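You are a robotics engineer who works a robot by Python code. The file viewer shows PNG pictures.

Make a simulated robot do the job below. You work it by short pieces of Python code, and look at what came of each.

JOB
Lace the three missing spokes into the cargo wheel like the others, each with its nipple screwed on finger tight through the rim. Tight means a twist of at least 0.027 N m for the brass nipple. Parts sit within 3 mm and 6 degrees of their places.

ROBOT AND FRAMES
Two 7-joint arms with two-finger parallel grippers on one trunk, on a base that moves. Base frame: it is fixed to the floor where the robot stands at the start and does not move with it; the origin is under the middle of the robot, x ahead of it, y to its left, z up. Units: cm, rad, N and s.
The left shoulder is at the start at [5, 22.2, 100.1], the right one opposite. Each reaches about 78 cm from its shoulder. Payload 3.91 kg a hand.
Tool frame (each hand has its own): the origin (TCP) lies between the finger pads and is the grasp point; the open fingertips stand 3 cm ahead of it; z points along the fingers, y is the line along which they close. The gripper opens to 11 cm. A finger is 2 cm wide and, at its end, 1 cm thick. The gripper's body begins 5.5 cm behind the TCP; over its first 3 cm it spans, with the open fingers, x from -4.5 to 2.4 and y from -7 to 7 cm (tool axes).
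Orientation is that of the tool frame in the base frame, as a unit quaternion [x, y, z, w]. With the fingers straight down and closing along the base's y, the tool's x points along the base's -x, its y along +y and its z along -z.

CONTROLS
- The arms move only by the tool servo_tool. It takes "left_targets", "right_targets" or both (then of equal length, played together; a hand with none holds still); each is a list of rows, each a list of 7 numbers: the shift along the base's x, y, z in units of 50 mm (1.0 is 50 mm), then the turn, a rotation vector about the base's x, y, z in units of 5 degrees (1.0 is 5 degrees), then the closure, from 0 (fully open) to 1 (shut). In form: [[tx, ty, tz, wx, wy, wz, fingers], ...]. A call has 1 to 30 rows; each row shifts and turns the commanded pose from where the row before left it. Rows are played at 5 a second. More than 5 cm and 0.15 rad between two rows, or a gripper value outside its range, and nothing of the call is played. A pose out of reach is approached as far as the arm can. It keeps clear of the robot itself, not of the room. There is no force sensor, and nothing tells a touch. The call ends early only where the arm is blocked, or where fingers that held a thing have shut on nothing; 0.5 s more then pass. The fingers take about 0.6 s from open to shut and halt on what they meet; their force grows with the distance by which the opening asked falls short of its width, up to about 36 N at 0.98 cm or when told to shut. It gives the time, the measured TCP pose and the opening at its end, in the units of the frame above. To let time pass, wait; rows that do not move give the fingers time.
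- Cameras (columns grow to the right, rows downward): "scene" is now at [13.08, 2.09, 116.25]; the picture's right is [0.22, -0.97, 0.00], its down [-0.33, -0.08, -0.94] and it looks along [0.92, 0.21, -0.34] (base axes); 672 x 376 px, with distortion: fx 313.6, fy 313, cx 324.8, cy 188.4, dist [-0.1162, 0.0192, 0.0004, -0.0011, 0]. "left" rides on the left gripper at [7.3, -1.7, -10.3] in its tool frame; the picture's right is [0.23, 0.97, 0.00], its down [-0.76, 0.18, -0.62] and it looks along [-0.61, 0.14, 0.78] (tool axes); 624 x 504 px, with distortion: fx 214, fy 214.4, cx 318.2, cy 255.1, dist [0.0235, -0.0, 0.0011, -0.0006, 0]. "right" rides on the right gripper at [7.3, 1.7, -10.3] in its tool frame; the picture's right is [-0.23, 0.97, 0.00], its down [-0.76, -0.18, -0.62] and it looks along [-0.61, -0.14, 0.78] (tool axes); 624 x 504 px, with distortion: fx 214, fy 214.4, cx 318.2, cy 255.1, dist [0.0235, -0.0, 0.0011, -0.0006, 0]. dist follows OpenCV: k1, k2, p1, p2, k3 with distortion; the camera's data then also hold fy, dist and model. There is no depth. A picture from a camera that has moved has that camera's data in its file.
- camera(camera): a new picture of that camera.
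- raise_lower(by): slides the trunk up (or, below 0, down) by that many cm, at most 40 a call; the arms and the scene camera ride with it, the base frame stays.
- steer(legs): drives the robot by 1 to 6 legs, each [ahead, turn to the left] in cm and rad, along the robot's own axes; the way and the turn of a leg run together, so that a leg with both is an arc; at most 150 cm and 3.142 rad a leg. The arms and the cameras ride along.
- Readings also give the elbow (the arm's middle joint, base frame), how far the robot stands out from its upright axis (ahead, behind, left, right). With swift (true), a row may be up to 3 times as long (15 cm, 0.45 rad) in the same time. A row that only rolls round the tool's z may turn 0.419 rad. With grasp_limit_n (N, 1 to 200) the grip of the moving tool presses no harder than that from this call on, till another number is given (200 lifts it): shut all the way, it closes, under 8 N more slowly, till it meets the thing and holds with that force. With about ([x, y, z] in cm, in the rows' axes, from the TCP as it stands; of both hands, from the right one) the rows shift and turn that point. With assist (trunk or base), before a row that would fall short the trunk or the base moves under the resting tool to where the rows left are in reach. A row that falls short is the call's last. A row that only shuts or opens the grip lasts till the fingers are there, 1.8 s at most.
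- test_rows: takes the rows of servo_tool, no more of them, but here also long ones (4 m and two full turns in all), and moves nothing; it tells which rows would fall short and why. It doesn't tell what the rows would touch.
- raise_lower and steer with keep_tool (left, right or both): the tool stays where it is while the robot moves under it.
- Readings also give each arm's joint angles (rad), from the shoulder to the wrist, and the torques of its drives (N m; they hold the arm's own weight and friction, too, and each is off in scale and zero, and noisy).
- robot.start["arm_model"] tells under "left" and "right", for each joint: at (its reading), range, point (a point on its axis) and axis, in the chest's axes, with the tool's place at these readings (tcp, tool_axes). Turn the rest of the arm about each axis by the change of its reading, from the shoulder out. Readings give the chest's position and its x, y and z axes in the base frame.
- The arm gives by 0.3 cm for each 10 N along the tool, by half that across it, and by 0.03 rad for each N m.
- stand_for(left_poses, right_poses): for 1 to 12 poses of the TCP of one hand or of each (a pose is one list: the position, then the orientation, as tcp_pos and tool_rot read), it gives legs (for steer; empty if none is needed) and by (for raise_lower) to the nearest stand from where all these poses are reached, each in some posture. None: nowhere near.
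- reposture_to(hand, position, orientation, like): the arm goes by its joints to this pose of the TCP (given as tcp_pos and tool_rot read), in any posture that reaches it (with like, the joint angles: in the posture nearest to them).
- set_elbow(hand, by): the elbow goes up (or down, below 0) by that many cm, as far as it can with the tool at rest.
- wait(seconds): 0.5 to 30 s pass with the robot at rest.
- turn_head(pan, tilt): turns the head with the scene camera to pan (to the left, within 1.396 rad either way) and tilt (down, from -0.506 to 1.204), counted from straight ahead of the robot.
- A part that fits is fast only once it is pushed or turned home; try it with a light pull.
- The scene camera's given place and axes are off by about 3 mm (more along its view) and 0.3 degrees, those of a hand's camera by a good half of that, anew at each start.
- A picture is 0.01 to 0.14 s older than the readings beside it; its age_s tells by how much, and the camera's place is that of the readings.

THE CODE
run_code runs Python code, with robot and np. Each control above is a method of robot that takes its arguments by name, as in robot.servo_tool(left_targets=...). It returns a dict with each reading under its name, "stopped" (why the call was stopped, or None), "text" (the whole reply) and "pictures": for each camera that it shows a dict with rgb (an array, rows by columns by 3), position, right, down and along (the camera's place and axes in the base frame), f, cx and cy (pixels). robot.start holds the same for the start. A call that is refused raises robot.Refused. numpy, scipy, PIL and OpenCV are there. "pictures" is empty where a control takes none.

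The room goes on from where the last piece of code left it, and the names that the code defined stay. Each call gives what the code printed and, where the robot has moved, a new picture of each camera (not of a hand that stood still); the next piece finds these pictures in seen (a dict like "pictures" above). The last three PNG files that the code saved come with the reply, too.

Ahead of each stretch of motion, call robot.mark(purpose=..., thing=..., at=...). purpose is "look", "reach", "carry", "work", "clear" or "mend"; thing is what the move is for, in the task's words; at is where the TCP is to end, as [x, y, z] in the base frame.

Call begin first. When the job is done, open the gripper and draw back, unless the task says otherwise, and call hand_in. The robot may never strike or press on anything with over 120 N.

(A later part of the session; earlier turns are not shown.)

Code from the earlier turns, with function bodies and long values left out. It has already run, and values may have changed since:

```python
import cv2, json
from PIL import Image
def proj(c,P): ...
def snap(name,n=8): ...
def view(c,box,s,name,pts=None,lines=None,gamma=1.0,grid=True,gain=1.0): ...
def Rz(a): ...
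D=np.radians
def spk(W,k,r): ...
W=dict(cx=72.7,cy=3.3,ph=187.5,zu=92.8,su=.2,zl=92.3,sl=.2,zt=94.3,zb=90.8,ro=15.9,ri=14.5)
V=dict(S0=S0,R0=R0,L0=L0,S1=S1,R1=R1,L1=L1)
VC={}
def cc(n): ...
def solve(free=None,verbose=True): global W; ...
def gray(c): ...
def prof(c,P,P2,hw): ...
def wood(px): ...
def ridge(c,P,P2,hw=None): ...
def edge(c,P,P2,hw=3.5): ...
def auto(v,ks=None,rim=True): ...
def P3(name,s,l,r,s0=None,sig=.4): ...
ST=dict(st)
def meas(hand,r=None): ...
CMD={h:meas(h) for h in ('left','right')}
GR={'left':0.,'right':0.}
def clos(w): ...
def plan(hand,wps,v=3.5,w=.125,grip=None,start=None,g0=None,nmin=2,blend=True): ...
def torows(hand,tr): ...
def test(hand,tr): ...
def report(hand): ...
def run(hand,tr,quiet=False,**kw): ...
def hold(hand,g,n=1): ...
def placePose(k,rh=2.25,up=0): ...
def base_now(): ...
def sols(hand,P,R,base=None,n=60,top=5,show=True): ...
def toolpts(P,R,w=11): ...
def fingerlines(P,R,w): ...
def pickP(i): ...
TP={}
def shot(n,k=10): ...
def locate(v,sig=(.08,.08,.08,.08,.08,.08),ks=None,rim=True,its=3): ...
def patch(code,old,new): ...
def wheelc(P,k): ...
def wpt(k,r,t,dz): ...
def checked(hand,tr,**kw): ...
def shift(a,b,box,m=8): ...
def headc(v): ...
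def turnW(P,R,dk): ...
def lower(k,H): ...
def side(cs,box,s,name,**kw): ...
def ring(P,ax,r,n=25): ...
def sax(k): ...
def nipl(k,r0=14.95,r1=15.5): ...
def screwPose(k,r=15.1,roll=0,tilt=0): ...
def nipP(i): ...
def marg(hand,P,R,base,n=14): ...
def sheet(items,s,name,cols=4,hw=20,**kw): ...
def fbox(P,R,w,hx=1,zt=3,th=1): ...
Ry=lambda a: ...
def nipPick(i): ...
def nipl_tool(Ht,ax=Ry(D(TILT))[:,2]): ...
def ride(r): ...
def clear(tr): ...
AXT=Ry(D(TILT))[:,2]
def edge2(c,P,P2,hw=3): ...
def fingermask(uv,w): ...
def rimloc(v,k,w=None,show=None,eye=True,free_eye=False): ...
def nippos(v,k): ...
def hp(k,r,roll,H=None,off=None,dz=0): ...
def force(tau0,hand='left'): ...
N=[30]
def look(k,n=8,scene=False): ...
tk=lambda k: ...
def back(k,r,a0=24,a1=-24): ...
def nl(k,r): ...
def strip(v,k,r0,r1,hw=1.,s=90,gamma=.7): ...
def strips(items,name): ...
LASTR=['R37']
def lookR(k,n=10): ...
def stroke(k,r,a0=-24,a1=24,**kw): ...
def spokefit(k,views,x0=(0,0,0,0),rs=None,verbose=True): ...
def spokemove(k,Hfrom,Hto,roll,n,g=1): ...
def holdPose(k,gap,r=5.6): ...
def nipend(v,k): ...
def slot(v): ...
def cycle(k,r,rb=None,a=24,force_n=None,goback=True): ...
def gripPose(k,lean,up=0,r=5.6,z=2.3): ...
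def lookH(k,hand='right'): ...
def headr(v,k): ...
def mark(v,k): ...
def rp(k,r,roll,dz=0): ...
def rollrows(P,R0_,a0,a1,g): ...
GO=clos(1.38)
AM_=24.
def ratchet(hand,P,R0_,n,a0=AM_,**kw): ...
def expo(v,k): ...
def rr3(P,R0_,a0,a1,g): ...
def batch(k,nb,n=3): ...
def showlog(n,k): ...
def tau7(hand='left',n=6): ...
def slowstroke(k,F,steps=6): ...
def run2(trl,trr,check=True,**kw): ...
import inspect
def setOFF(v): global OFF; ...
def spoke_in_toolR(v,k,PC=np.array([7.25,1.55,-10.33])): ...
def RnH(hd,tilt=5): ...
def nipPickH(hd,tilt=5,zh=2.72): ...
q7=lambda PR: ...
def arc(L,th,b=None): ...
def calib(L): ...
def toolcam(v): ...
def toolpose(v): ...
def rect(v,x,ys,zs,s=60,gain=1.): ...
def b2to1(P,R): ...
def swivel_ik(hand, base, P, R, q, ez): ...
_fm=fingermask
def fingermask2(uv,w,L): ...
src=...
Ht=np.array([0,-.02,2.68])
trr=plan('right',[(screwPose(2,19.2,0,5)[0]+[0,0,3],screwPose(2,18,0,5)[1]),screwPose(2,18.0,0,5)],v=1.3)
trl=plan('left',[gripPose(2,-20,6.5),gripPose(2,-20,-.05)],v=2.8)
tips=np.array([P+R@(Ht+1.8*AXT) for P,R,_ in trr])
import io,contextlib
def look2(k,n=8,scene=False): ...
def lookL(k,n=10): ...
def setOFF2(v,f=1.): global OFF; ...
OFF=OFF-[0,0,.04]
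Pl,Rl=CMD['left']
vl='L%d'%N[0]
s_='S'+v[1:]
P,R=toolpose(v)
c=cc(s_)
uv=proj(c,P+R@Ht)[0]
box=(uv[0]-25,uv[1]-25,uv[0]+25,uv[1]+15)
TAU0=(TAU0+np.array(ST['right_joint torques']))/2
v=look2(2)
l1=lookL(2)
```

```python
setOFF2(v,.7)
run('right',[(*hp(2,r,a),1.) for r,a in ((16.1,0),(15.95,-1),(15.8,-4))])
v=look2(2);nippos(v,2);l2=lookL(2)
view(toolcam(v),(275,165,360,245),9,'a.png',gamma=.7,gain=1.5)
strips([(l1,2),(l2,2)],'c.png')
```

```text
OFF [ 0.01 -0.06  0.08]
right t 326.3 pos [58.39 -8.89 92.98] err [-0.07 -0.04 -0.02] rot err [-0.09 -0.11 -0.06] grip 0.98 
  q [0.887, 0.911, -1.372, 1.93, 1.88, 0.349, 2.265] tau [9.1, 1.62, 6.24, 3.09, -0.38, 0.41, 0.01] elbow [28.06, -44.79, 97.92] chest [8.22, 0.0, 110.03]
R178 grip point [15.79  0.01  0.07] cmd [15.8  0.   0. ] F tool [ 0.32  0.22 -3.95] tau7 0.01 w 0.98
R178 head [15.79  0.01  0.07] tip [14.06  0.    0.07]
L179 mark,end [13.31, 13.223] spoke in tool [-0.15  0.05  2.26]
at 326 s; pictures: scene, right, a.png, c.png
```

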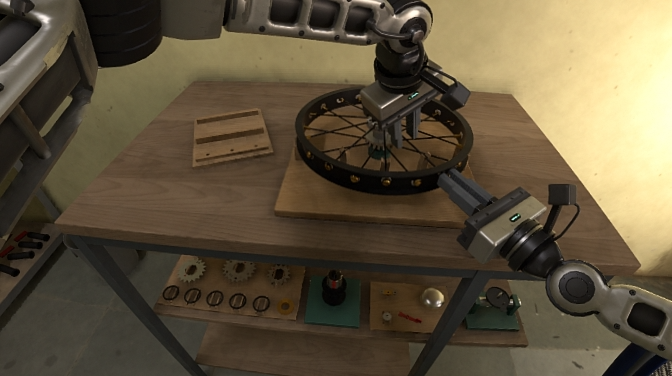

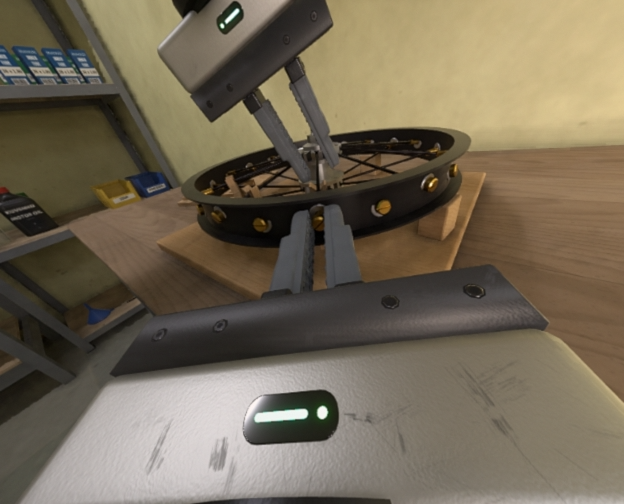

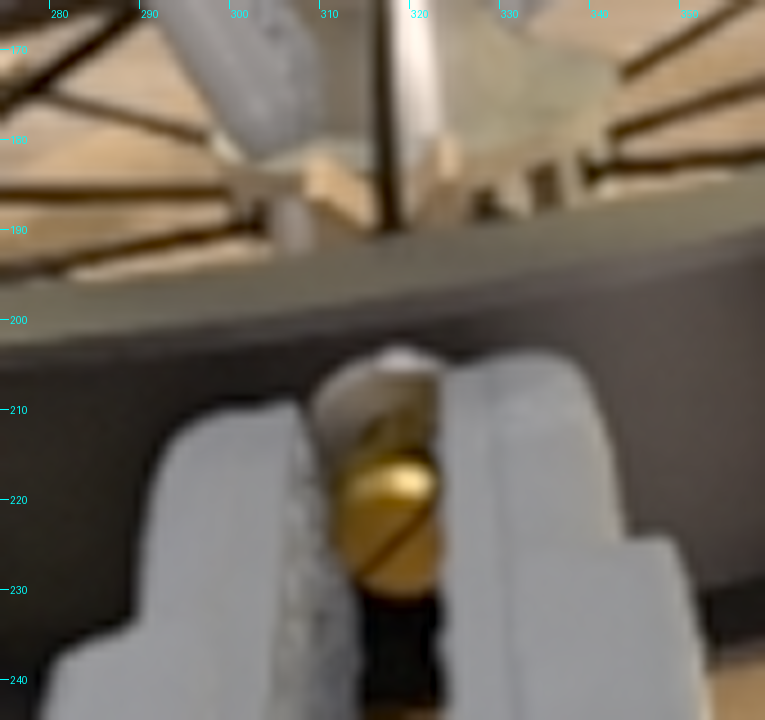

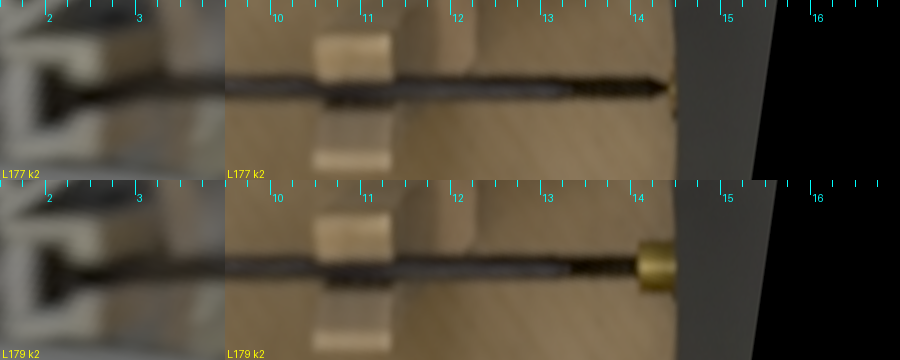

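```python
robot.mark(purpose='work',thing='third nipple',at=hp(2,15.2,0)[0].tolist())
TAUL0=np.array(ST['left_joint torques'])
Pl,Rl=CMD['left'];Pl2=Pl+Rl@np.array([.02,.03,0])
run('left',[(Pl2,Rl,clos(1.2)),(Pl2,Rl,clos(.5)),(Pl2,Rl,1.)],grasp_limit_n=200)
setOFF2(v,.7)
run('right',[(*hp(2,r,a),1.) for r,a in ((15.7,-9),(15.6,-15),(15.5,-20),(15.42,-24))])
v=look2(2);nippos(v,2);l3=lookL(2);print(force(TAUL0,'left'))
view(toolcam(v),(275,165,360,245),9,'a.png',gamma=.7,gain=1.5)
Image.fromarray(np.vstack([strip(x,k_,12.2,14.8,hw=.36,s=200,gamma=.5)[0] for x,k_ in ((l1,2),(l2,2),(l3,2),(l3,0))])).save('c.png')
```

```text
left t 327.0 pos [66.97  0.41 96.74] err [-0.08  0.06 -0.  ] rot err [-0.12 -0.15 -0.06] grip 0.18 
  q [1.936, 0.145, -2.047, 1.182, -1.271, 1.018, -1.421] tau [15.22, 1.09, 5.22, -3.05, -0.11, -0.35, 0.04] elbow [41.52, 24.36, 119.86] chest [8.22, 0.01, 110.03]
OFF [-0.   -0.06  0.03]
right t 328.4 pos [58.61 -8.55 92.92] err [-0.06 -0.02 -0.07] rot err [-0.19 -0.1  -0.17] grip 0.97 
  q [0.946, 0.899, -1.452, 1.932, 1.95, 0.424, 1.868] tau [8.64, 1.97, 5.89, 2.89, -0.37, 0.4, 0.03] elbow [29.16, -44.5, 98.54] chest [8.21, 0.0, 110.03]
R180 grip point [15.44  0.02  0.04] cmd [15.42  0.    0.  ] F tool [ 0.62  0.38 -2.58] tau7 0.03 w 0.97
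R180 head [15.43  0.01  0.04] tip [13.7   0.01  0.04]
L181 mark,end [13.32, 13.714] spoke in tool [-0.13  0.02  2.25]
[ 0.25 -0.04  0.77]
at 328 s; pictures: scene, right, left, a.png, c.png
```

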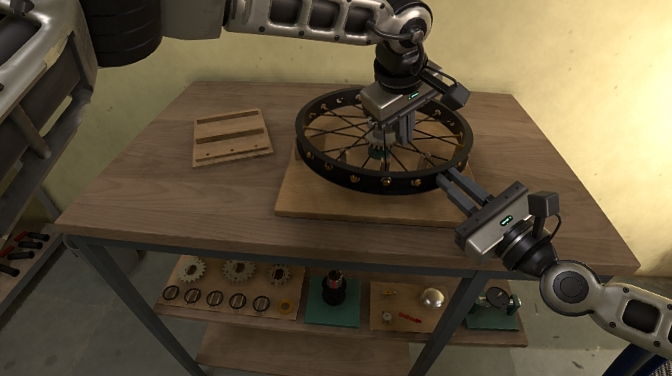

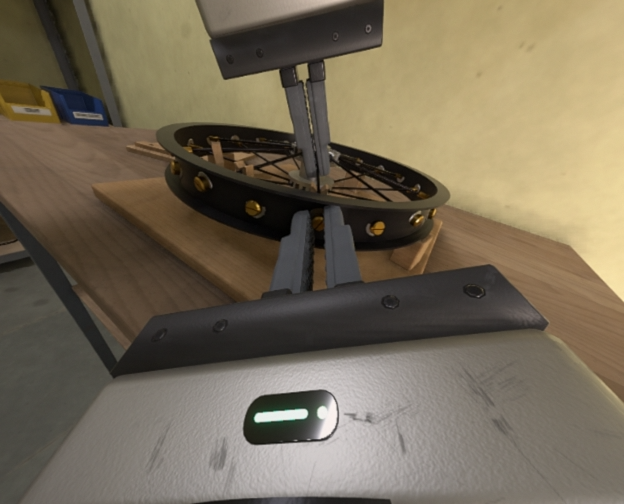

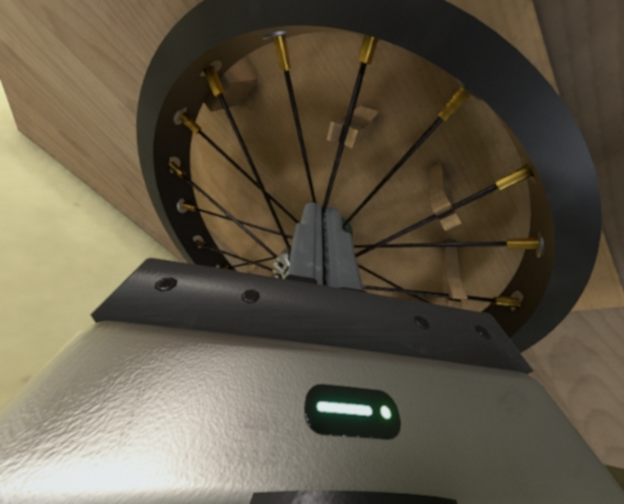

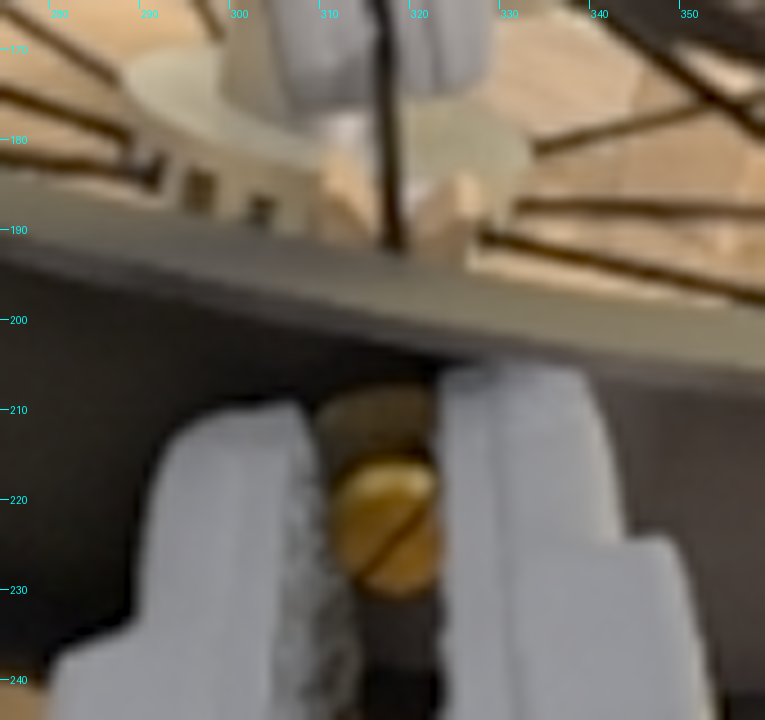

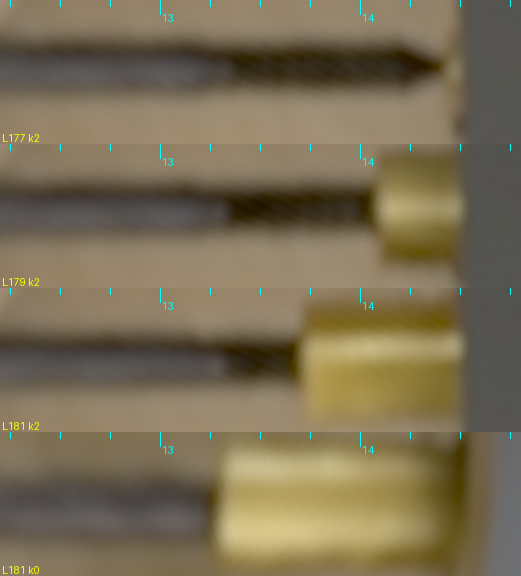

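```python
setOFF2(v,.7)
run('right',[(*hp(2,r,-24),1.) for r in (15.32,15.24,15.19)])
v=look2(2);nippos(v,2);l4=lookL(2);print(force(TAUL0,'left'),slot(v))
side([toolcam('R180'),toolcam(v)],(295,195,345,245),12,'a.png',gamma=.7,gain=1.5)
Image.fromarray(np.vstack([strip(x,k_,12.2,14.8,hw=.36,s=200,gamma=.5)[0] for x,k_ in ((l3,2),(l4,2),(l4,0))])).save('c.png')
```

```text
OFF [-0.   -0.05  0.  ]
right t 329.1 pos [58.8  -8.27 92.92] err [-0.03  0.09 -0.08] rot err [-0.12 -0.06 -0.08] grip 0.97 
  q [0.949, 0.892, -1.452, 1.927, 1.957, 0.422, 1.864] tau [9.2, 1.51, 5.46, 3.32, -0.22, 0.46, -0.03] elbow [29.12, -44.46, 98.51] chest [8.21, 0.0, 110.03]
R182 grip point [15.19  0.    0.  ] cmd [15.19  0.    0.  ] F tool [ 0.26  0.64 -3.05] tau7 -0.03 w 0.97
R182 head [15.19  0.    0.  ] tip [13.46  0.    0.  ]
L183 mark,end [13.3, 13.487] spoke in tool [-0.11  0.02  2.25]
[ 0.04 -0.16  1.26] (np.float64(138.0), np.float64(-0.08), np.float64(6.0))
at 329 s; pictures: scene, a.png, c.png
```

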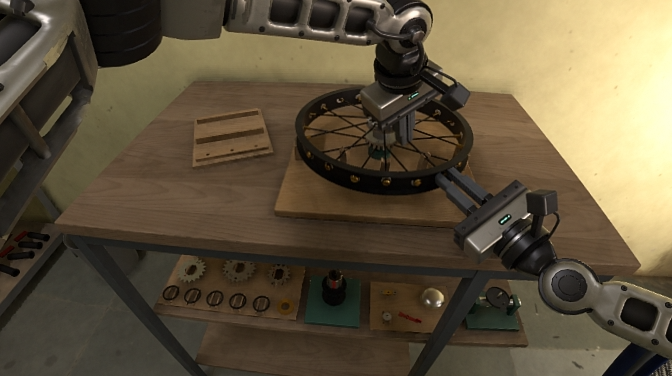

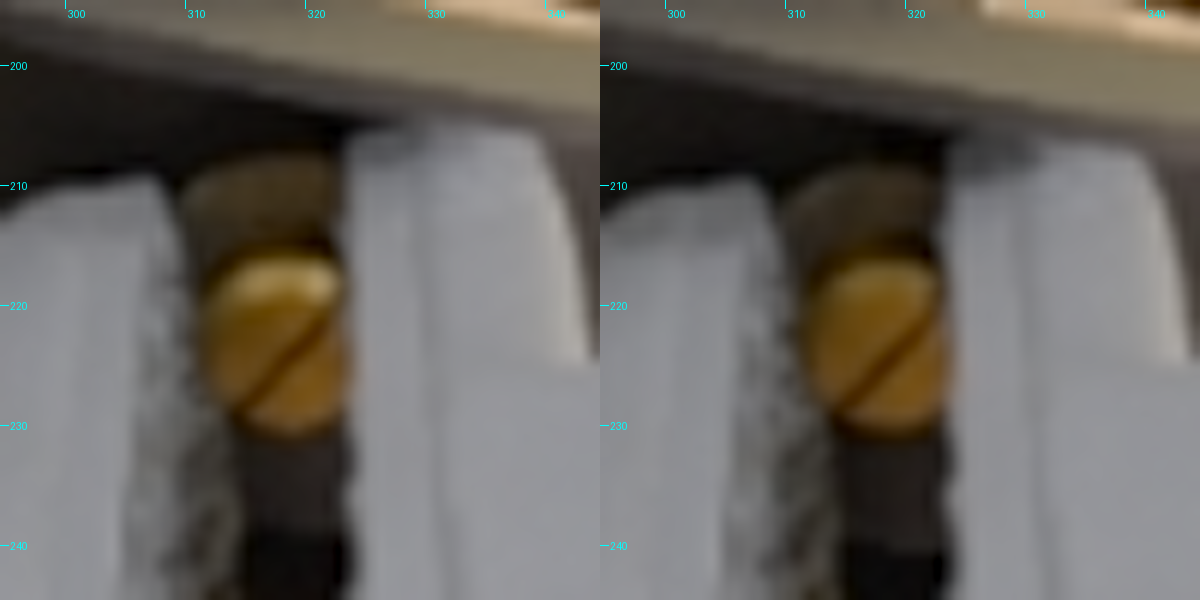

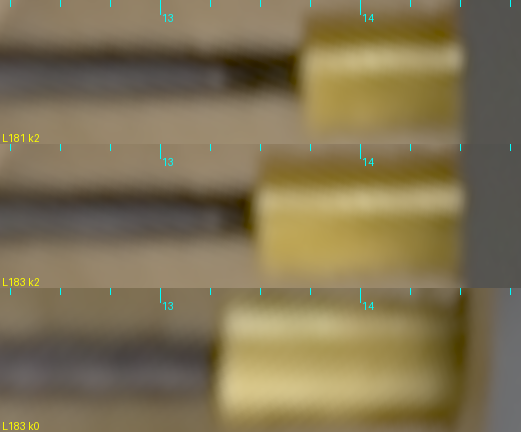

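```python
Pc,Rc=rp(2,15.17,0,dz=-.06)
tr=plan('right',[(Pc,Rc),(Pc,Rc@Rz(D(24)))],w=.14);print(clear(tr).min(0))
checked('right',tr,grasp_limit_n=9)
v=look2(2);l5=lookL(2);print(slot(v));SL=[slot(v)[0]]
side([toolcam('R182'),toolcam(v)],(295,195,345,245),12,'a.png',gamma=.7,gain=1.5)
LOG2=[]
def batch2(k,nb,n=3):
    for b in range(nb):
        ratchet('right',Pc,Rc,n)
        v1=look2(k);l1_=lookL(k);s=slot(v1);adv=(s[0]-SL[0]+20)%180-20;SL[0]=s[0];LOG2.append((v1,l1_))
        print('   slot',float(s[0]),float(s[2]),'advance',adv,'of',48*n,'q',ST['right_joint angles'][4:],'elbow z',ST['right_elbow'][2])
        if adv<.65*48*n or ST['right_grip_width']<.85: return False
    return True
def showlog2(n,k):
    side([cc(l[0]) for l in LOG2[-n:]],(305,200,331,235),9,'a.png',gamma=.8,gain=1.8,grid=False)
    Image.fromarray(np.vstack([strip(l[1],k,12.2,14.8,hw=.36,s=160,gamma=.5)[0] for l in LOG2[-n:]])).save('b.png')
```

```text
[ 1.43  0.36 -1.66]
right t 331.1 pos [58.84 -8.3  92.92] err [-0.07  0.11 -0.04] rot err [-0.01  0.14 -0.08] grip 0.98 
  q [0.792, 0.876, -1.244, 1.909, 1.899, 0.274, 2.69] tau [7.66, 1.84, 4.98, 3.15, -0.12, 0.09, 0.01] elbow [27.65, -43.96, 96.26] chest [8.21, 0.0, 110.12]
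R184 grip point [15.17  0.01 -0.04] cmd [15.17  0.   -0.05] F tool [ 2.39 -0.06 -1.94] tau7 0.01 w 0.98
L185 mark,end [13.29, 13.472] spoke in tool [-0.1   0.01  2.25]
(np.float64(144.0), np.float64(-0.08), np.float64(6.0))
at 331 s; pictures: scene, right, a.png
```

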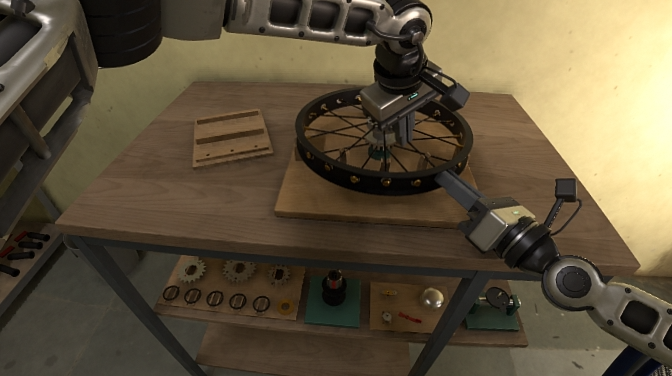

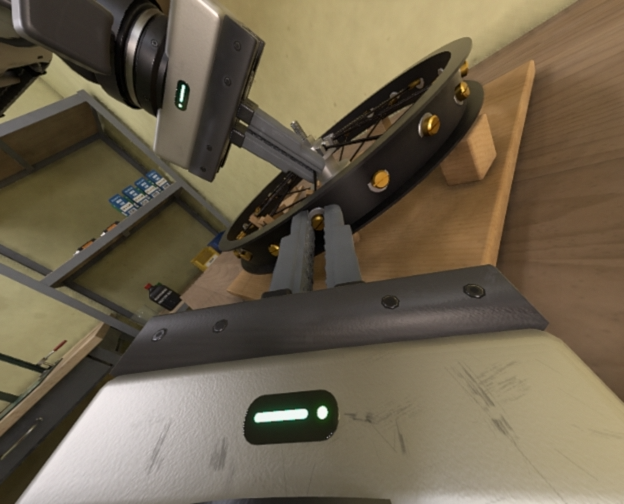

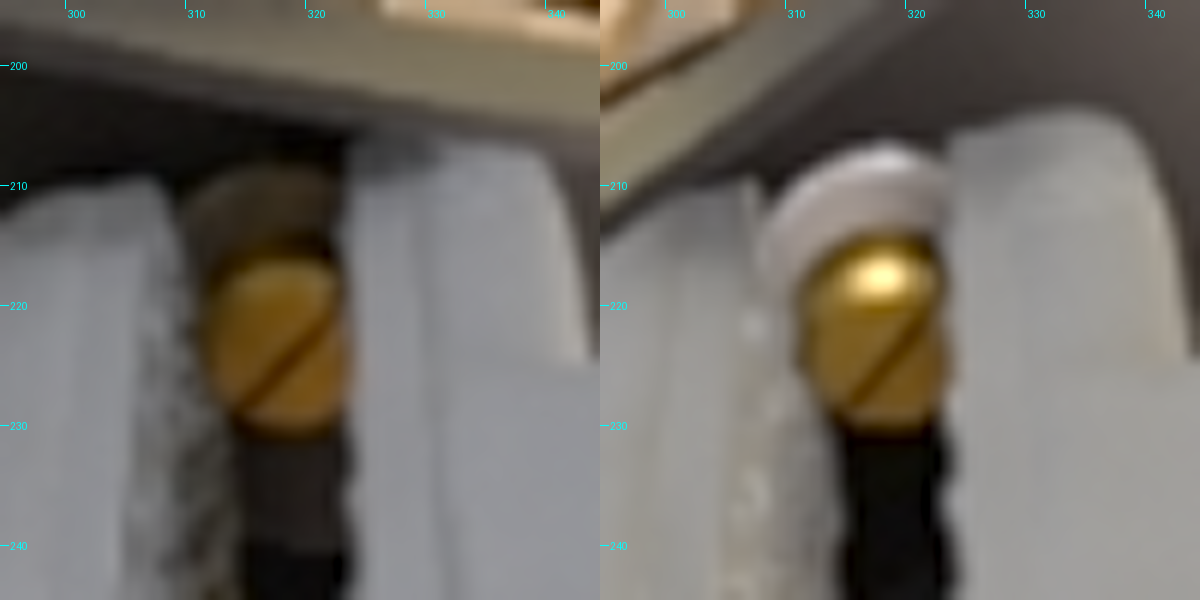

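```python
ratchet('right',Pc,Rc,1);v=look2(2);l_=lookL(2);print(slot(v),ST['right_joint torques']);SL[0]=slot(v)[0];LOG2.append((v,l_))
assert abs(ST['right_joint torques'][6])<.3 and ST['right_grip_width']>.85
batch2(2,1,n=2);showlog2(2,2)
```

```text
R186 grip point [15.15  0.   -0.08] cmd [15.17  0.   -0.05] F tool [ 1.34 -0.31 -2.35] tau7 -0.08 w 0.98
L187 mark,end [13.32, 13.482] spoke in tool [-0.12  0.01  2.25]
(np.float64(6.0), np.float64(-0.04), np.float64(6.0)) [8.87, 2.07, 5.01, 3.11, -0.12, 0.34, -0.08]
R188 grip point [15.16  0.04 -0.03] cmd [15.17  0.   -0.05] F tool [ 0.22  0.25 -2.4 ] tau7 -0.06 w 1.03
L189 mark,end [13.33, 13.48] spoke in tool [-0.14  0.02  2.26]
   slot 96.0 1.8 advance 90.0 of 96 q [1.887, 0.276, 2.707] elbow z 96.03
at 339 s; pictures: scene, a.png, b.png
```

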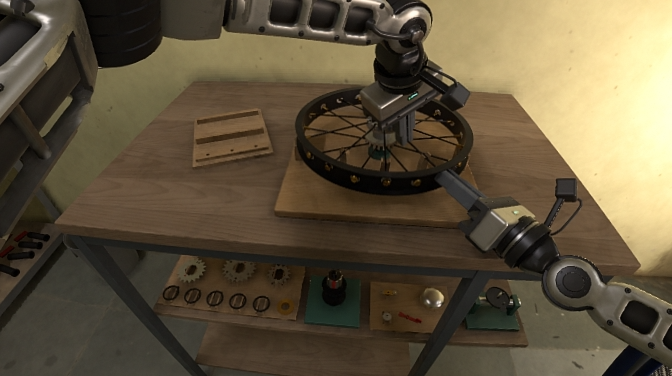

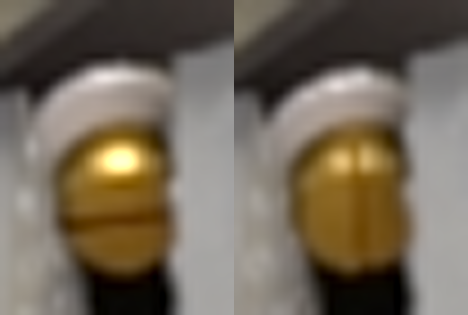

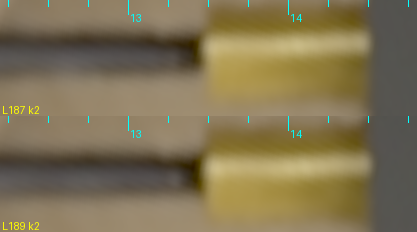

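```python
ok=batch2(2,3)
if ok and nipend(LOG2[-1][1],2)<13.45: ok=batch2(2,5)
showlog2(min(8,len(LOG2)),2)
```

```text
R190 grip point [15.12  0.   -0.08] cmd [15.17  0.   -0.05] F tool [ 0.55 -0.41 -3.11] tau7 -0.07 w 0.98
L191 mark,end [13.32, 13.446] spoke in tool [-0.13  0.02  2.25]
   slot 48.0 6.0 advance 132.0 of 144 q [1.901, 0.283, 2.7] elbow z 96.62
R192 grip point [15.14  0.02 -0.06] cmd [15.17  0.   -0.05] F tool [ 0.32 -0.22 -2.88] tau7 -0.01 w 0.97
L193 mark,end [13.3, 13.41] spoke in tool [-0.11  0.02  2.25]
   slot 9.0 6.0 advance 141.0 of 144 q [1.902, 0.295, 2.707] elbow z 96.83
R194 grip point [15.09  0.02 -0.09] cmd [15.17  0.   -0.05] F tool [ 0.02 -0.52 -5.5 ] tau7 0.02 w 0.97
L195 mark,end [13.29, 13.384] spoke in tool [-0.11  0.02  2.25]
   slot 144.0 6.0 advance 135.0 of 144 q [1.89, 0.302, 2.726] elbow z 96.91
R196 grip point [15.11  0.04 -0.06] cmd [15.17  0.   -0.05] F tool [-0.94 -0.6   0.14] tau7 0.0 w 0.97
L197 mark,end [13.29, 13.396] spoke in tool [-0.14  0.04  2.27]
   slot 102.0 3.4 advance 138.0 of 144 q [1.883, 0.304, 2.735] elbow z 97.06
R198 grip point [15.17 -0.03 -0.07] cmd [15.17  0.   -0.05] F tool [-0.58  0.07 -3.35] tau7 0.0 w 0.97
L199 mark,end [13.3, 13.374] spoke in tool [-0.15  0.01  2.26]
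   slot 57.0 6.0 advance 135.0 of 144 q [1.866, 0.316, 2.752] elbow z 97.06
R200 grip point [15.15  0.07 -0.09] cmd [15.17  0.   -0.05] F tool [-0.58 -0.75 -1.91] tau7 -0.01 w 0.98
L201 mark,end [13.28, 13.357] spoke in tool [-0.16  0.03  2.26]
   slot 15.0 6.0 advance 138.0 of 144 q [1.848, 0.309, 2.766] elbow z 97.08
R202 grip point [15.17  0.02  0.  ] cmd [15.17  0.   -0.05] F tool [ 0.34  0.1  -3.72] tau7 -0.07 w 0.98
L203 mark,end [None, 13.297] spoke in tool [-0.12  0.01  2.28]
   slot 150.0 6.0 advance 135.0 of 144 q [1.88, 0.319, 2.749] elbow z 97.45
R204 grip point [15.19  0.01 -0.03] cmd [15.17  0.   -0.05] F tool [-0.54 -0.17 -3.45] tau7 -0.04 w 0.97
L205 mark,end [13.22, 13.281] spoke in tool [-0.13  0.01  2.26]
   slot 102.0 4.7 advance 132.0 of 144 q [1.888, 0.325, 2.737] elbow z 97.32
at 397 s; pictures: scene, a.png, b.png
```

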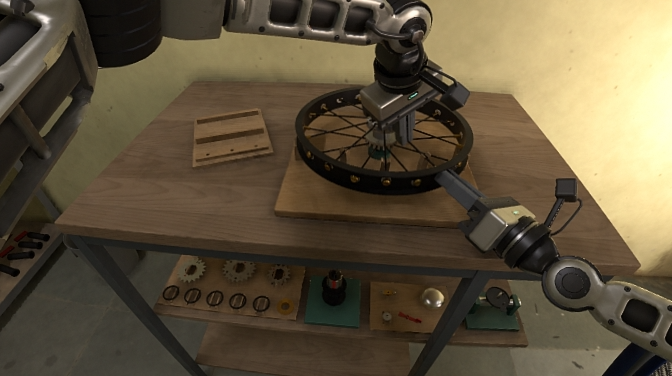

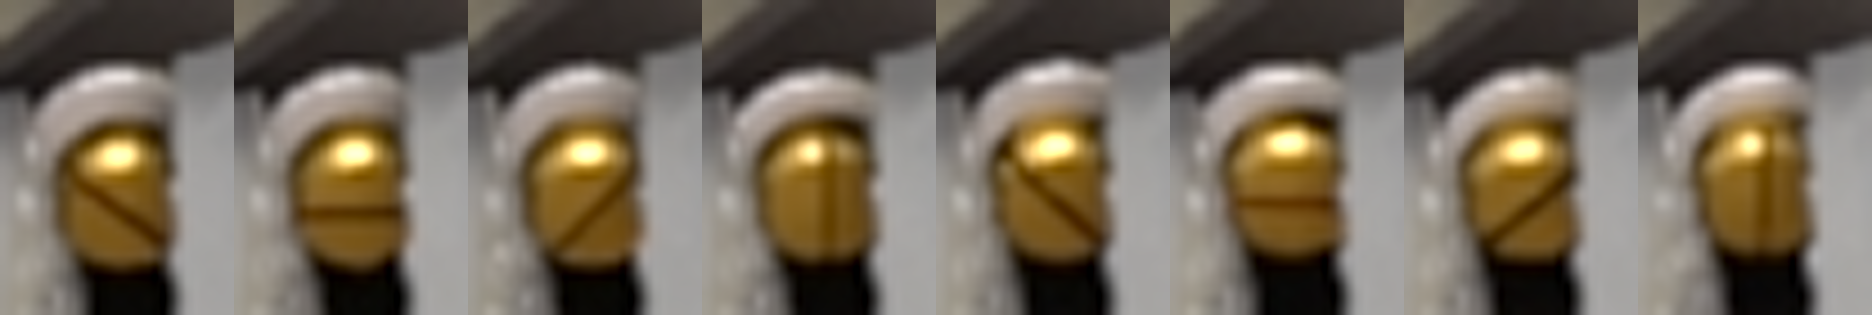

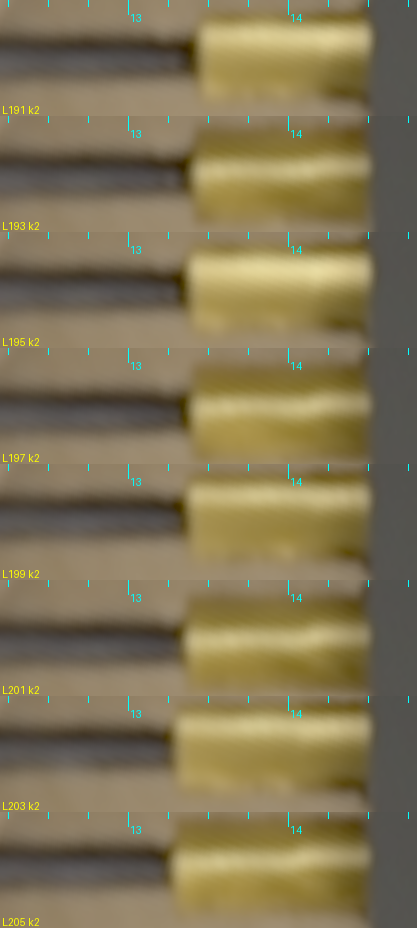

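```python
n0=len(LOG2);ok=batch2(2,1,n=2)
if ok: ok=batch2(2,5,n=1)
showlog2(len(LOG2)-n0+1,2)
```

```text
R206 grip point [15.13  0.01 -0.07] cmd [15.17  0.   -0.05] F tool [ 0.03 -0.32 -3.32] tau7 -0.02 w 0.98
L207 mark,end [13.2, 13.265] spoke in tool [-0.13  0.02  2.26]
   slot 12.0 6.0 advance 90.0 of 96 q [1.869, 0.325, 2.765] elbow z 97.73
R208 grip point [15.18  0.   -0.08] cmd [15.17  0.   -0.05] F tool [-0.49  2.1   1.67] tau7 0.0 w 0.98
L209 mark,end [13.25, 13.29] spoke in tool [-0.16  0.01  2.26]
   slot 60.0 6.0 advance 48.0 of 48 q [1.876, 0.339, 2.756] elbow z 97.72
R210 grip point [15.15 -0.03 -0.13] cmd [15.17  0.   -0.05] F tool [ 0.42  0.1  -4.22] tau7 0.02 w 0.98
L211 mark,end [None, 13.271] spoke in tool [-0.15 -0.    2.28]
   slot 96.0 1.6 advance 36.0 of 48 q [1.887, 0.335, 2.744] elbow z 97.72
R212 grip point [15.12 -0.02 -0.12] cmd [15.17  0.   -0.05] F tool [ 0.21  0.57 -1.14] tau7 0.06 w 0.99
L213 mark,end [None, 13.247] spoke in tool [-0.12 -0.    2.27]
   slot 102.0 4.2 advance 6.0 of 48 q [1.876, 0.337, 2.752] elbow z 97.51
at 411 s; pictures: scene, a.png, b.png
```

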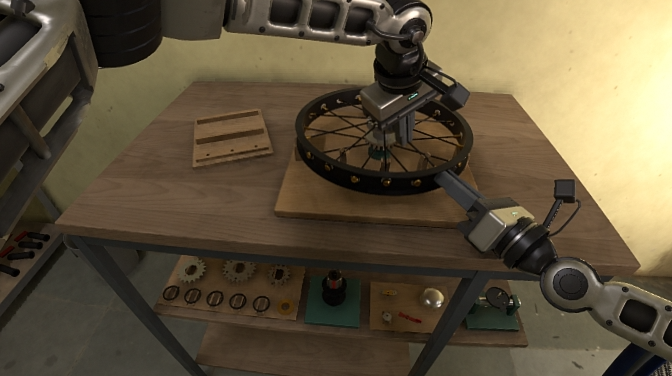

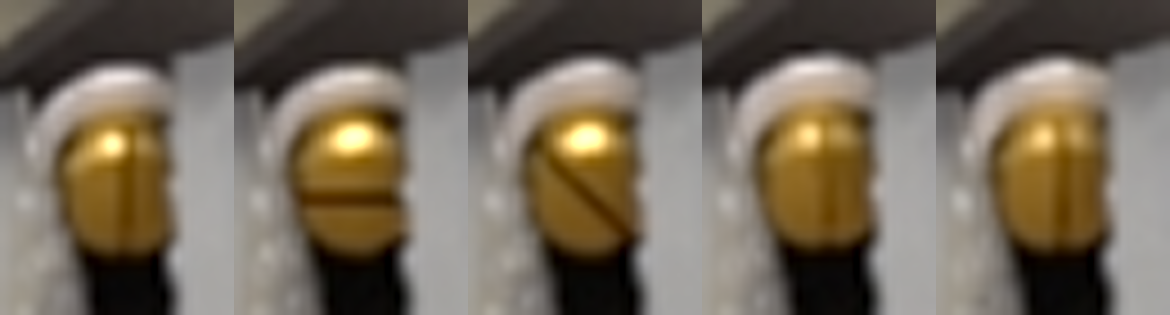

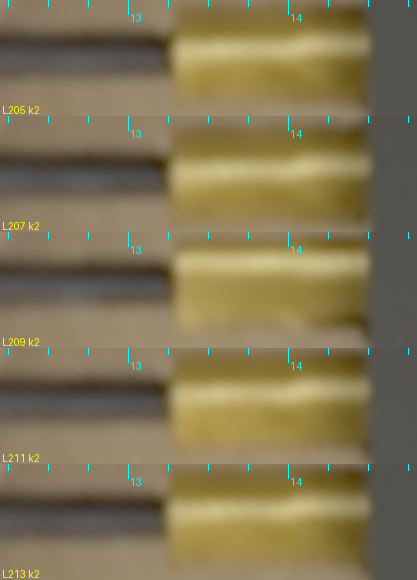

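```python
def slowstroke2(k,F,steps=8):
    run('right',hold('right',GO)+rr3(Pc,Rc,AM_,-AM_,GO),quiet=True);vo=look2(k)
    run('right',hold('right',1.0),quiet=True,grasp_limit_n=F)
    v0='R%d'%N[0];N[0]+=1;V[v0]=snap('right',8);ts=[];ss=[float(slot(v0)[0])];vs=[vo,v0]
    for a in np.linspace(-AM_,AM_,steps+1)[1:]:
        run('right',[(Pc,Rc@Rz(D(a)),1.)],quiet=True);ts.append(ST['right_joint torques'][6])
        v='R%d'%N[0];N[0]+=1;V[v]=snap('right',6);ss.append(float(slot(v)[0]));vs.append(v)
    print('tau7',ts,np.mean(ts).round(3),'slot in hand',ss,'w',ST['right_grip_width']);SL[0]=ss[-1]
    l_=lookL(k)
    side([cc(v) for v in vs],(305,200,331,235),7,'a.png',gamma=.8,gain=1.8,grid=False);return l_
l_=slowstroke2(2,9)
r=robot.camera(camera='right');print([k for k in r if k!='pictures'])
```

```text
R214 grip point [15.17 -0.03 -0.07] cmd [15.17  0.   -0.07] F tool [ 0.75 -0.19 -5.73] tau7 0.04 w 1.38
tau7 [0.02, -0.04, 0.04, 0.07, 0.02, 0.03, 0.01, 0.05] 0.025 slot in hand [138.0, 135.0, 138.0, 132.0, 123.0, 123.0, 114.0, 111.0, 105.0] w 0.95
L224 mark,end [None, 13.25] spoke in tool [-0.13  0.    2.27]
['stopped', 'text', 'taken']
at 418 s; pictures: scene, a.png
```

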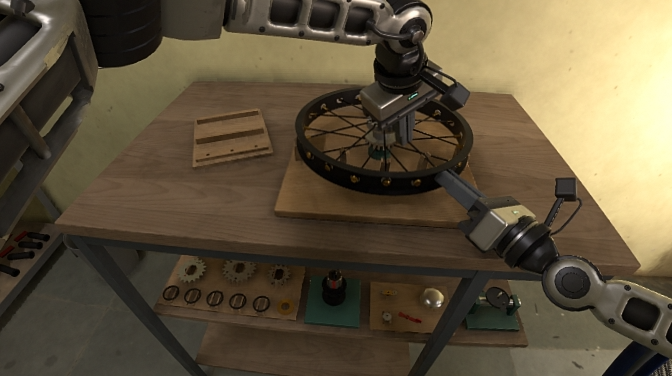

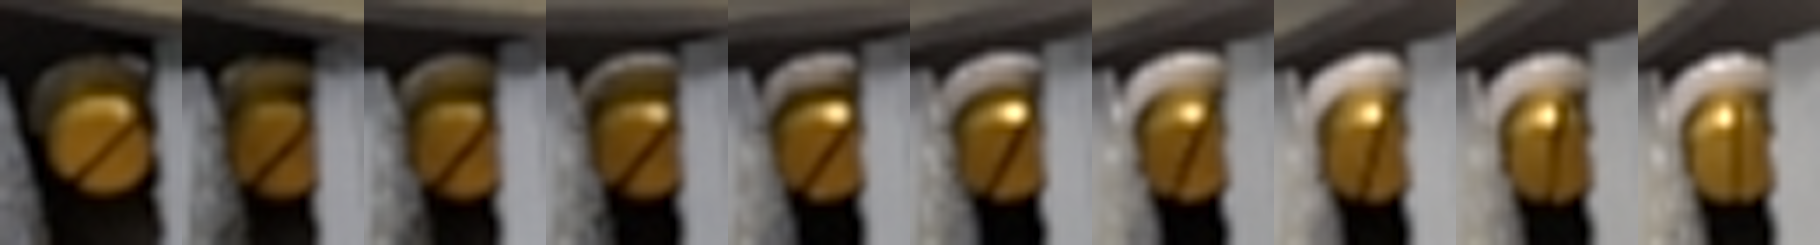

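```python
Pfr=screwPose(2,27,0,5)[0]+[0,0,9]
robot.mark(purpose='clear',thing='third nipple',at=Pfr.tolist())
trr=hold('right',GO)+[(*rp(2,r,a,dz=-.06),GO) for r,a in ((15.35,18),(15.9,11),(17.,4),(18.5,0))]
run2(hold('left',1.,2)+hold('left',clos(2.4),3),trr)
vl='L%d'%N[0];N[0]+=1;shot(vl);locate(vl,its=5,sig=(.2,.2,.2,.15,.15,.15))
vr='R%d'%N[0];N[0]+=1;shot(vr);rimloc(vr,2,eye=False)
print([(k_,round(nipend(vl,k_),3)) for k_ in (2,0,4,18)])
strips([('L179',2),(vl,2),(vl,4),(vl,0),(vl,18)],'a.png')
view(cc(vr),(240,160,400,230),9,'b.png',gamma=.7,gain=1.3)
side([cc('L179'),cc(vl)],(295,235,340,295),14,'c.png',gamma=.7)
```

```text
left t 419.2 pos [66.96  0.31 96.66] err [-0.09 -0.04 -0.08] rot err [-0.06 -0.01 -0.06] grip 2.33 
  q [1.934, 0.145, -2.047, 1.182, -1.271, 1.018, -1.421] tau [15.49, 0.96, 5.0, -2.82, -0.17, -0.32, 0.03] elbow [41.48, 24.37, 119.69] chest [8.2, 0.11, 110.12]
right t 419.2 pos [ 56.51 -10.66  92.38] err [-0.    0.06 -0.08] rot err [-0.19 -0.17 -0.38] grip 1.37 
  q [0.908, 1.0, -1.452, 1.988, 1.763, 0.407, 2.457] tau [8.87, 2.17, 5.93, 3.08, -0.24, 0.54, -0.02] elbow [26.63, -46.39, 99.36] chest [8.2, 0.11, 110.12]
L225 cam in tool [  7.23  -1.56 -10.38]
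L225 99 med 0.09 [-0.09 -0.01  0.04  0.05 -0.07 -0.03] sd [0.01 0.02 0.01 0.07 0.04 0.05]
R226 cam in tool [  7.22   1.73 -10.58]
[(2, np.float64(13.267)), (0, np.float64(13.303)), (4, np.float64(13.322)), (18, np.float64(13.363))]
at 419 s; pictures: scene, right, left, a.png, b.png, c.png
```

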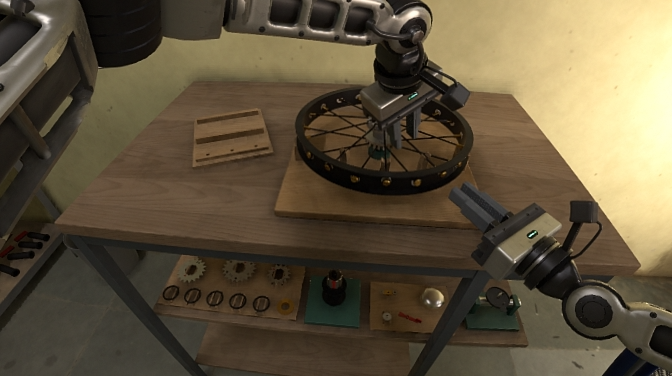

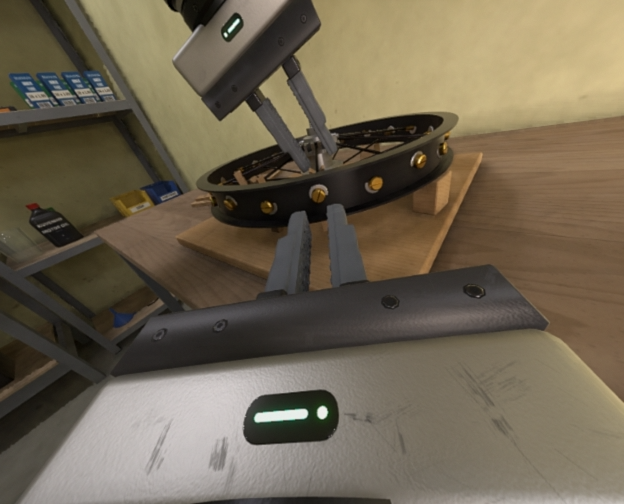

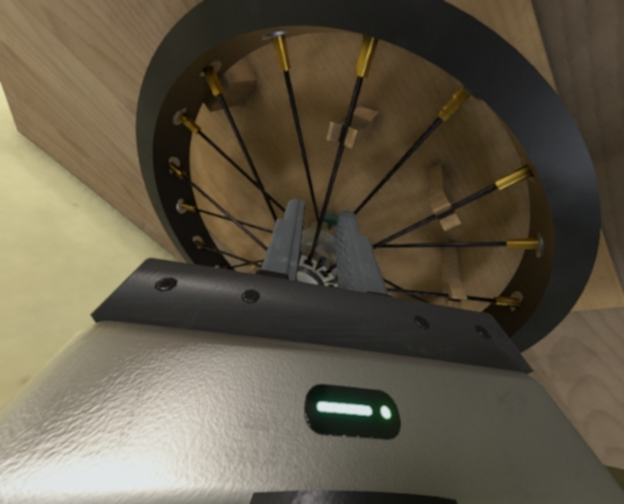

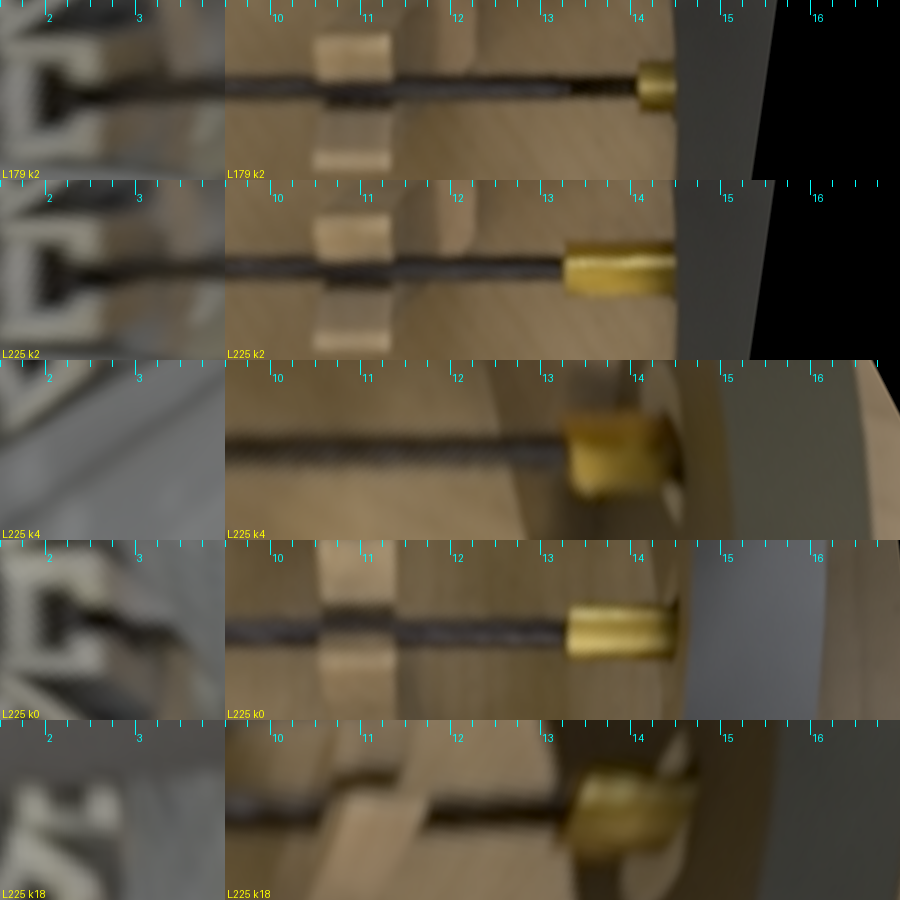

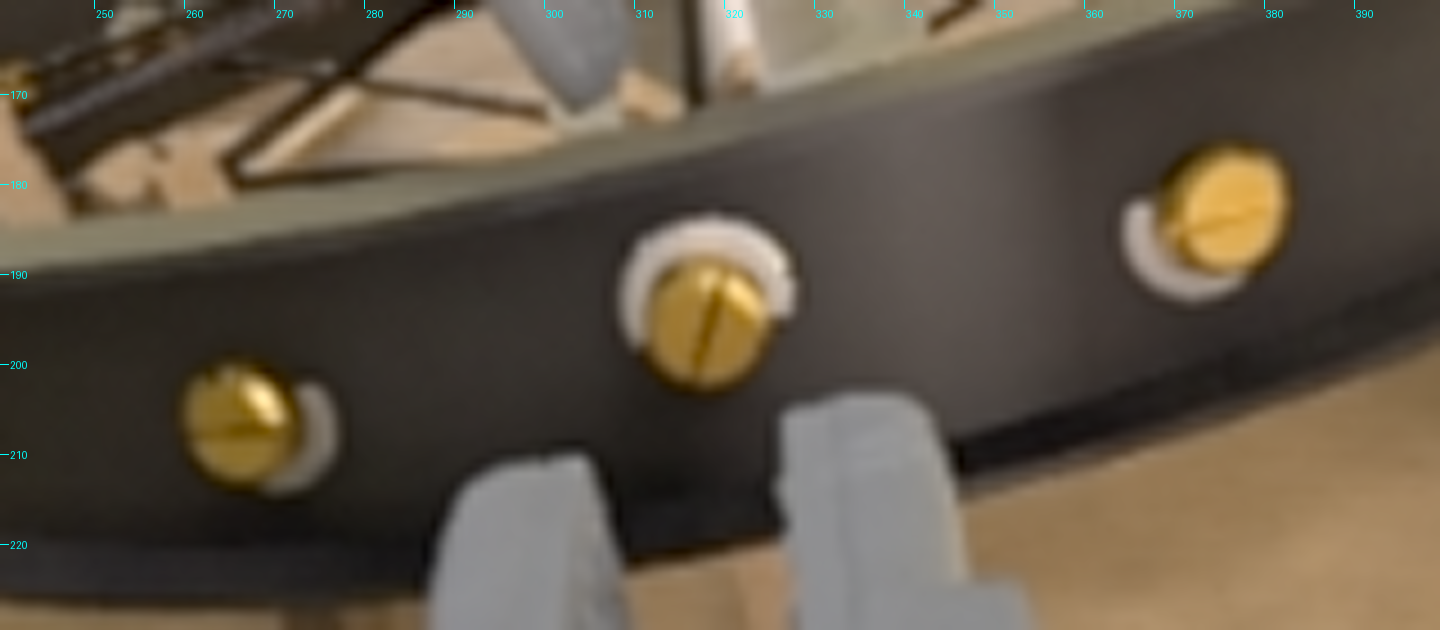

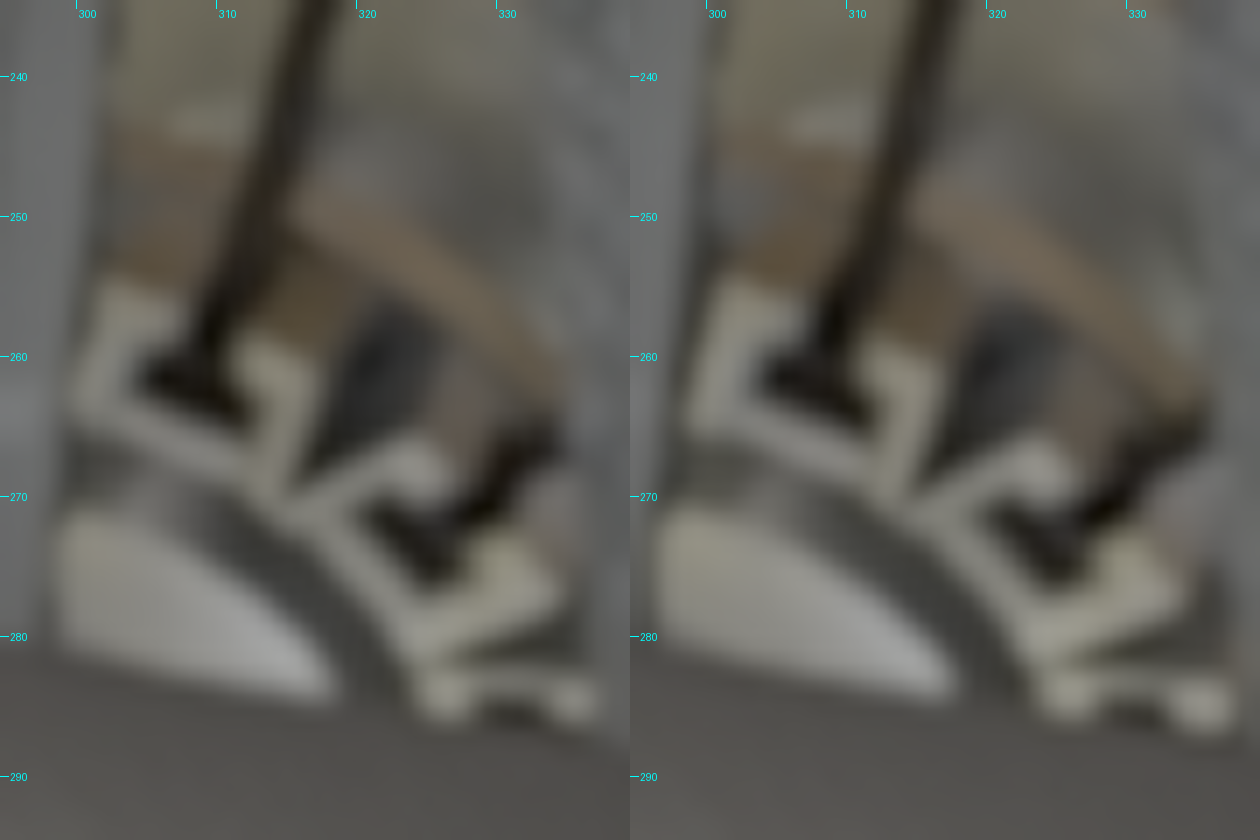

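```python
Pl,Rl=CMD['left'];Pr,Rr=CMD['right']
Pfl=Pl-12*Rl[:,2]
t1=plan('left',[(Pfl,Rl)],v=2.2);g0=GR['left']
t1=[(P,R,g0*float(np.clip(1-(np.linalg.norm(P-Pl)-3)/8,0,1))) for P,R,_ in t1]
t2=plan('right',[(Pr-2*Rr[:,2]+[0,0,1.5],Rr),(Pr-7*Rr[:,2]+[0,0,8],Rr)],v=2.,grip=0.)
print(clear(t2).min(0))
robot.mark(purpose='clear',thing='cargo wheel',at=Pfl.tolist())
run2(t1,t2)
shot('L230');shot('R230');V['S230']=snap('scene',10)
for v_ in ('L230','R230','S230'): locate(v_,its=5,sig=(.2,.2,.2,.15,.15,.15))
for k_ in (18,0,2,4,16):
    print(k_,end=' ');spokefit(k_,['L230','S230','R166' if k_ in (0,4) else ('L166' if k_ in (16,18) else 'L225')]+(['R164'] if k_ in (18,0,16) else []))
view(cc('S230'),(285,80,485,205),7,'a.png',gamma=.7)
c=cc('L230');uv=proj(c,[W['cx'],W['cy'],95.3])[0];view(c,(uv[0]-50,uv[1]-55,uv[0]+50,uv[1]+35),11,'b.png',gamma=.8)
c=cc('R230');view(c,(200,130,460,290),5,'c.png',gamma=.7)
```

```text
[2.06 3.98 1.57]
left t 421.2 pos [ 62.94   2.41 107.98] err [-0.07  0.25  0.09] rot err [-0.16 -0.42 -0.01] grip 10.98 
  q [2.168, 0.257, -1.969, 1.321, -1.162, 1.19, -1.415] tau [13.84, 0.48, 5.2, -3.46, -0.14, -0.25, 0.02] elbow [38.03, 27.75, 125.91] chest [8.34, 0.1, 110.07]
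right t 421.2 pos [ 51.45 -15.44  99.98] err [-0.02  0.12 -0.05] rot err [ 0.11 -0.04 -0.37] grip 11.01 
  q [0.96, 1.323, -1.368, 2.285, 1.897, 0.333, 2.461] tau [6.1, 3.08, 5.52, 2.03, -0.35, 0.69, 0.02] elbow [20.33, -50.64, 105.14] chest [8.34, 0.1, 110.07]
L230 cam in tool [  7.28  -1.64 -10.38]
R230 cam in tool [  7.25   1.97 -10.41]
L230 218 med 0.1 [-0.09 -0.09  0.11  0.04  0.01 -0.1 ] sd [0.04 0.04 0.02 0.07 0.06 0.04]
R230 128 med 0.22 [-0.25  0.13  0.05  0.16 -0.09  0.01] sd [0.09 0.04 0.07 0.07 0.11 0.08]
S230 196 med 0.11 [-0.    0.03  0.01  0.02 -0.04  0.02] sd [0.09 0.06 0.07 0.07 0.09 0.06]
18 ['L230', 'S230', 'L166', 'R164'] head t,dz [ 0.02 -0.03] at nipple end t,dz [-0.01 -0.03] med 0.16
0 ['L230', 'S230', 'R166', 'R164'] head t,dz [-0.05  0.16] at nipple end t,dz [ 0.06 -0.11] med 0.24
2 ['L230', 'S230', 'L225'] head t,dz [ 0.01 -0.07] at nipple end t,dz [-0.03  0.  ] med 0.1
4 ['L230', 'S230', 'R166'] head t,dz [-0.   -0.01] at nipple end t,dz [-0.04  0.04] med 0.06
16 ['L230', 'S230', 'L166', 'R164'] head t,dz [-0.01 -0.01] at nipple end t,dz [0.03 0.  ] med 0.13
at 421 s; pictures: scene, right, left, a.png, b.png, c.png
```

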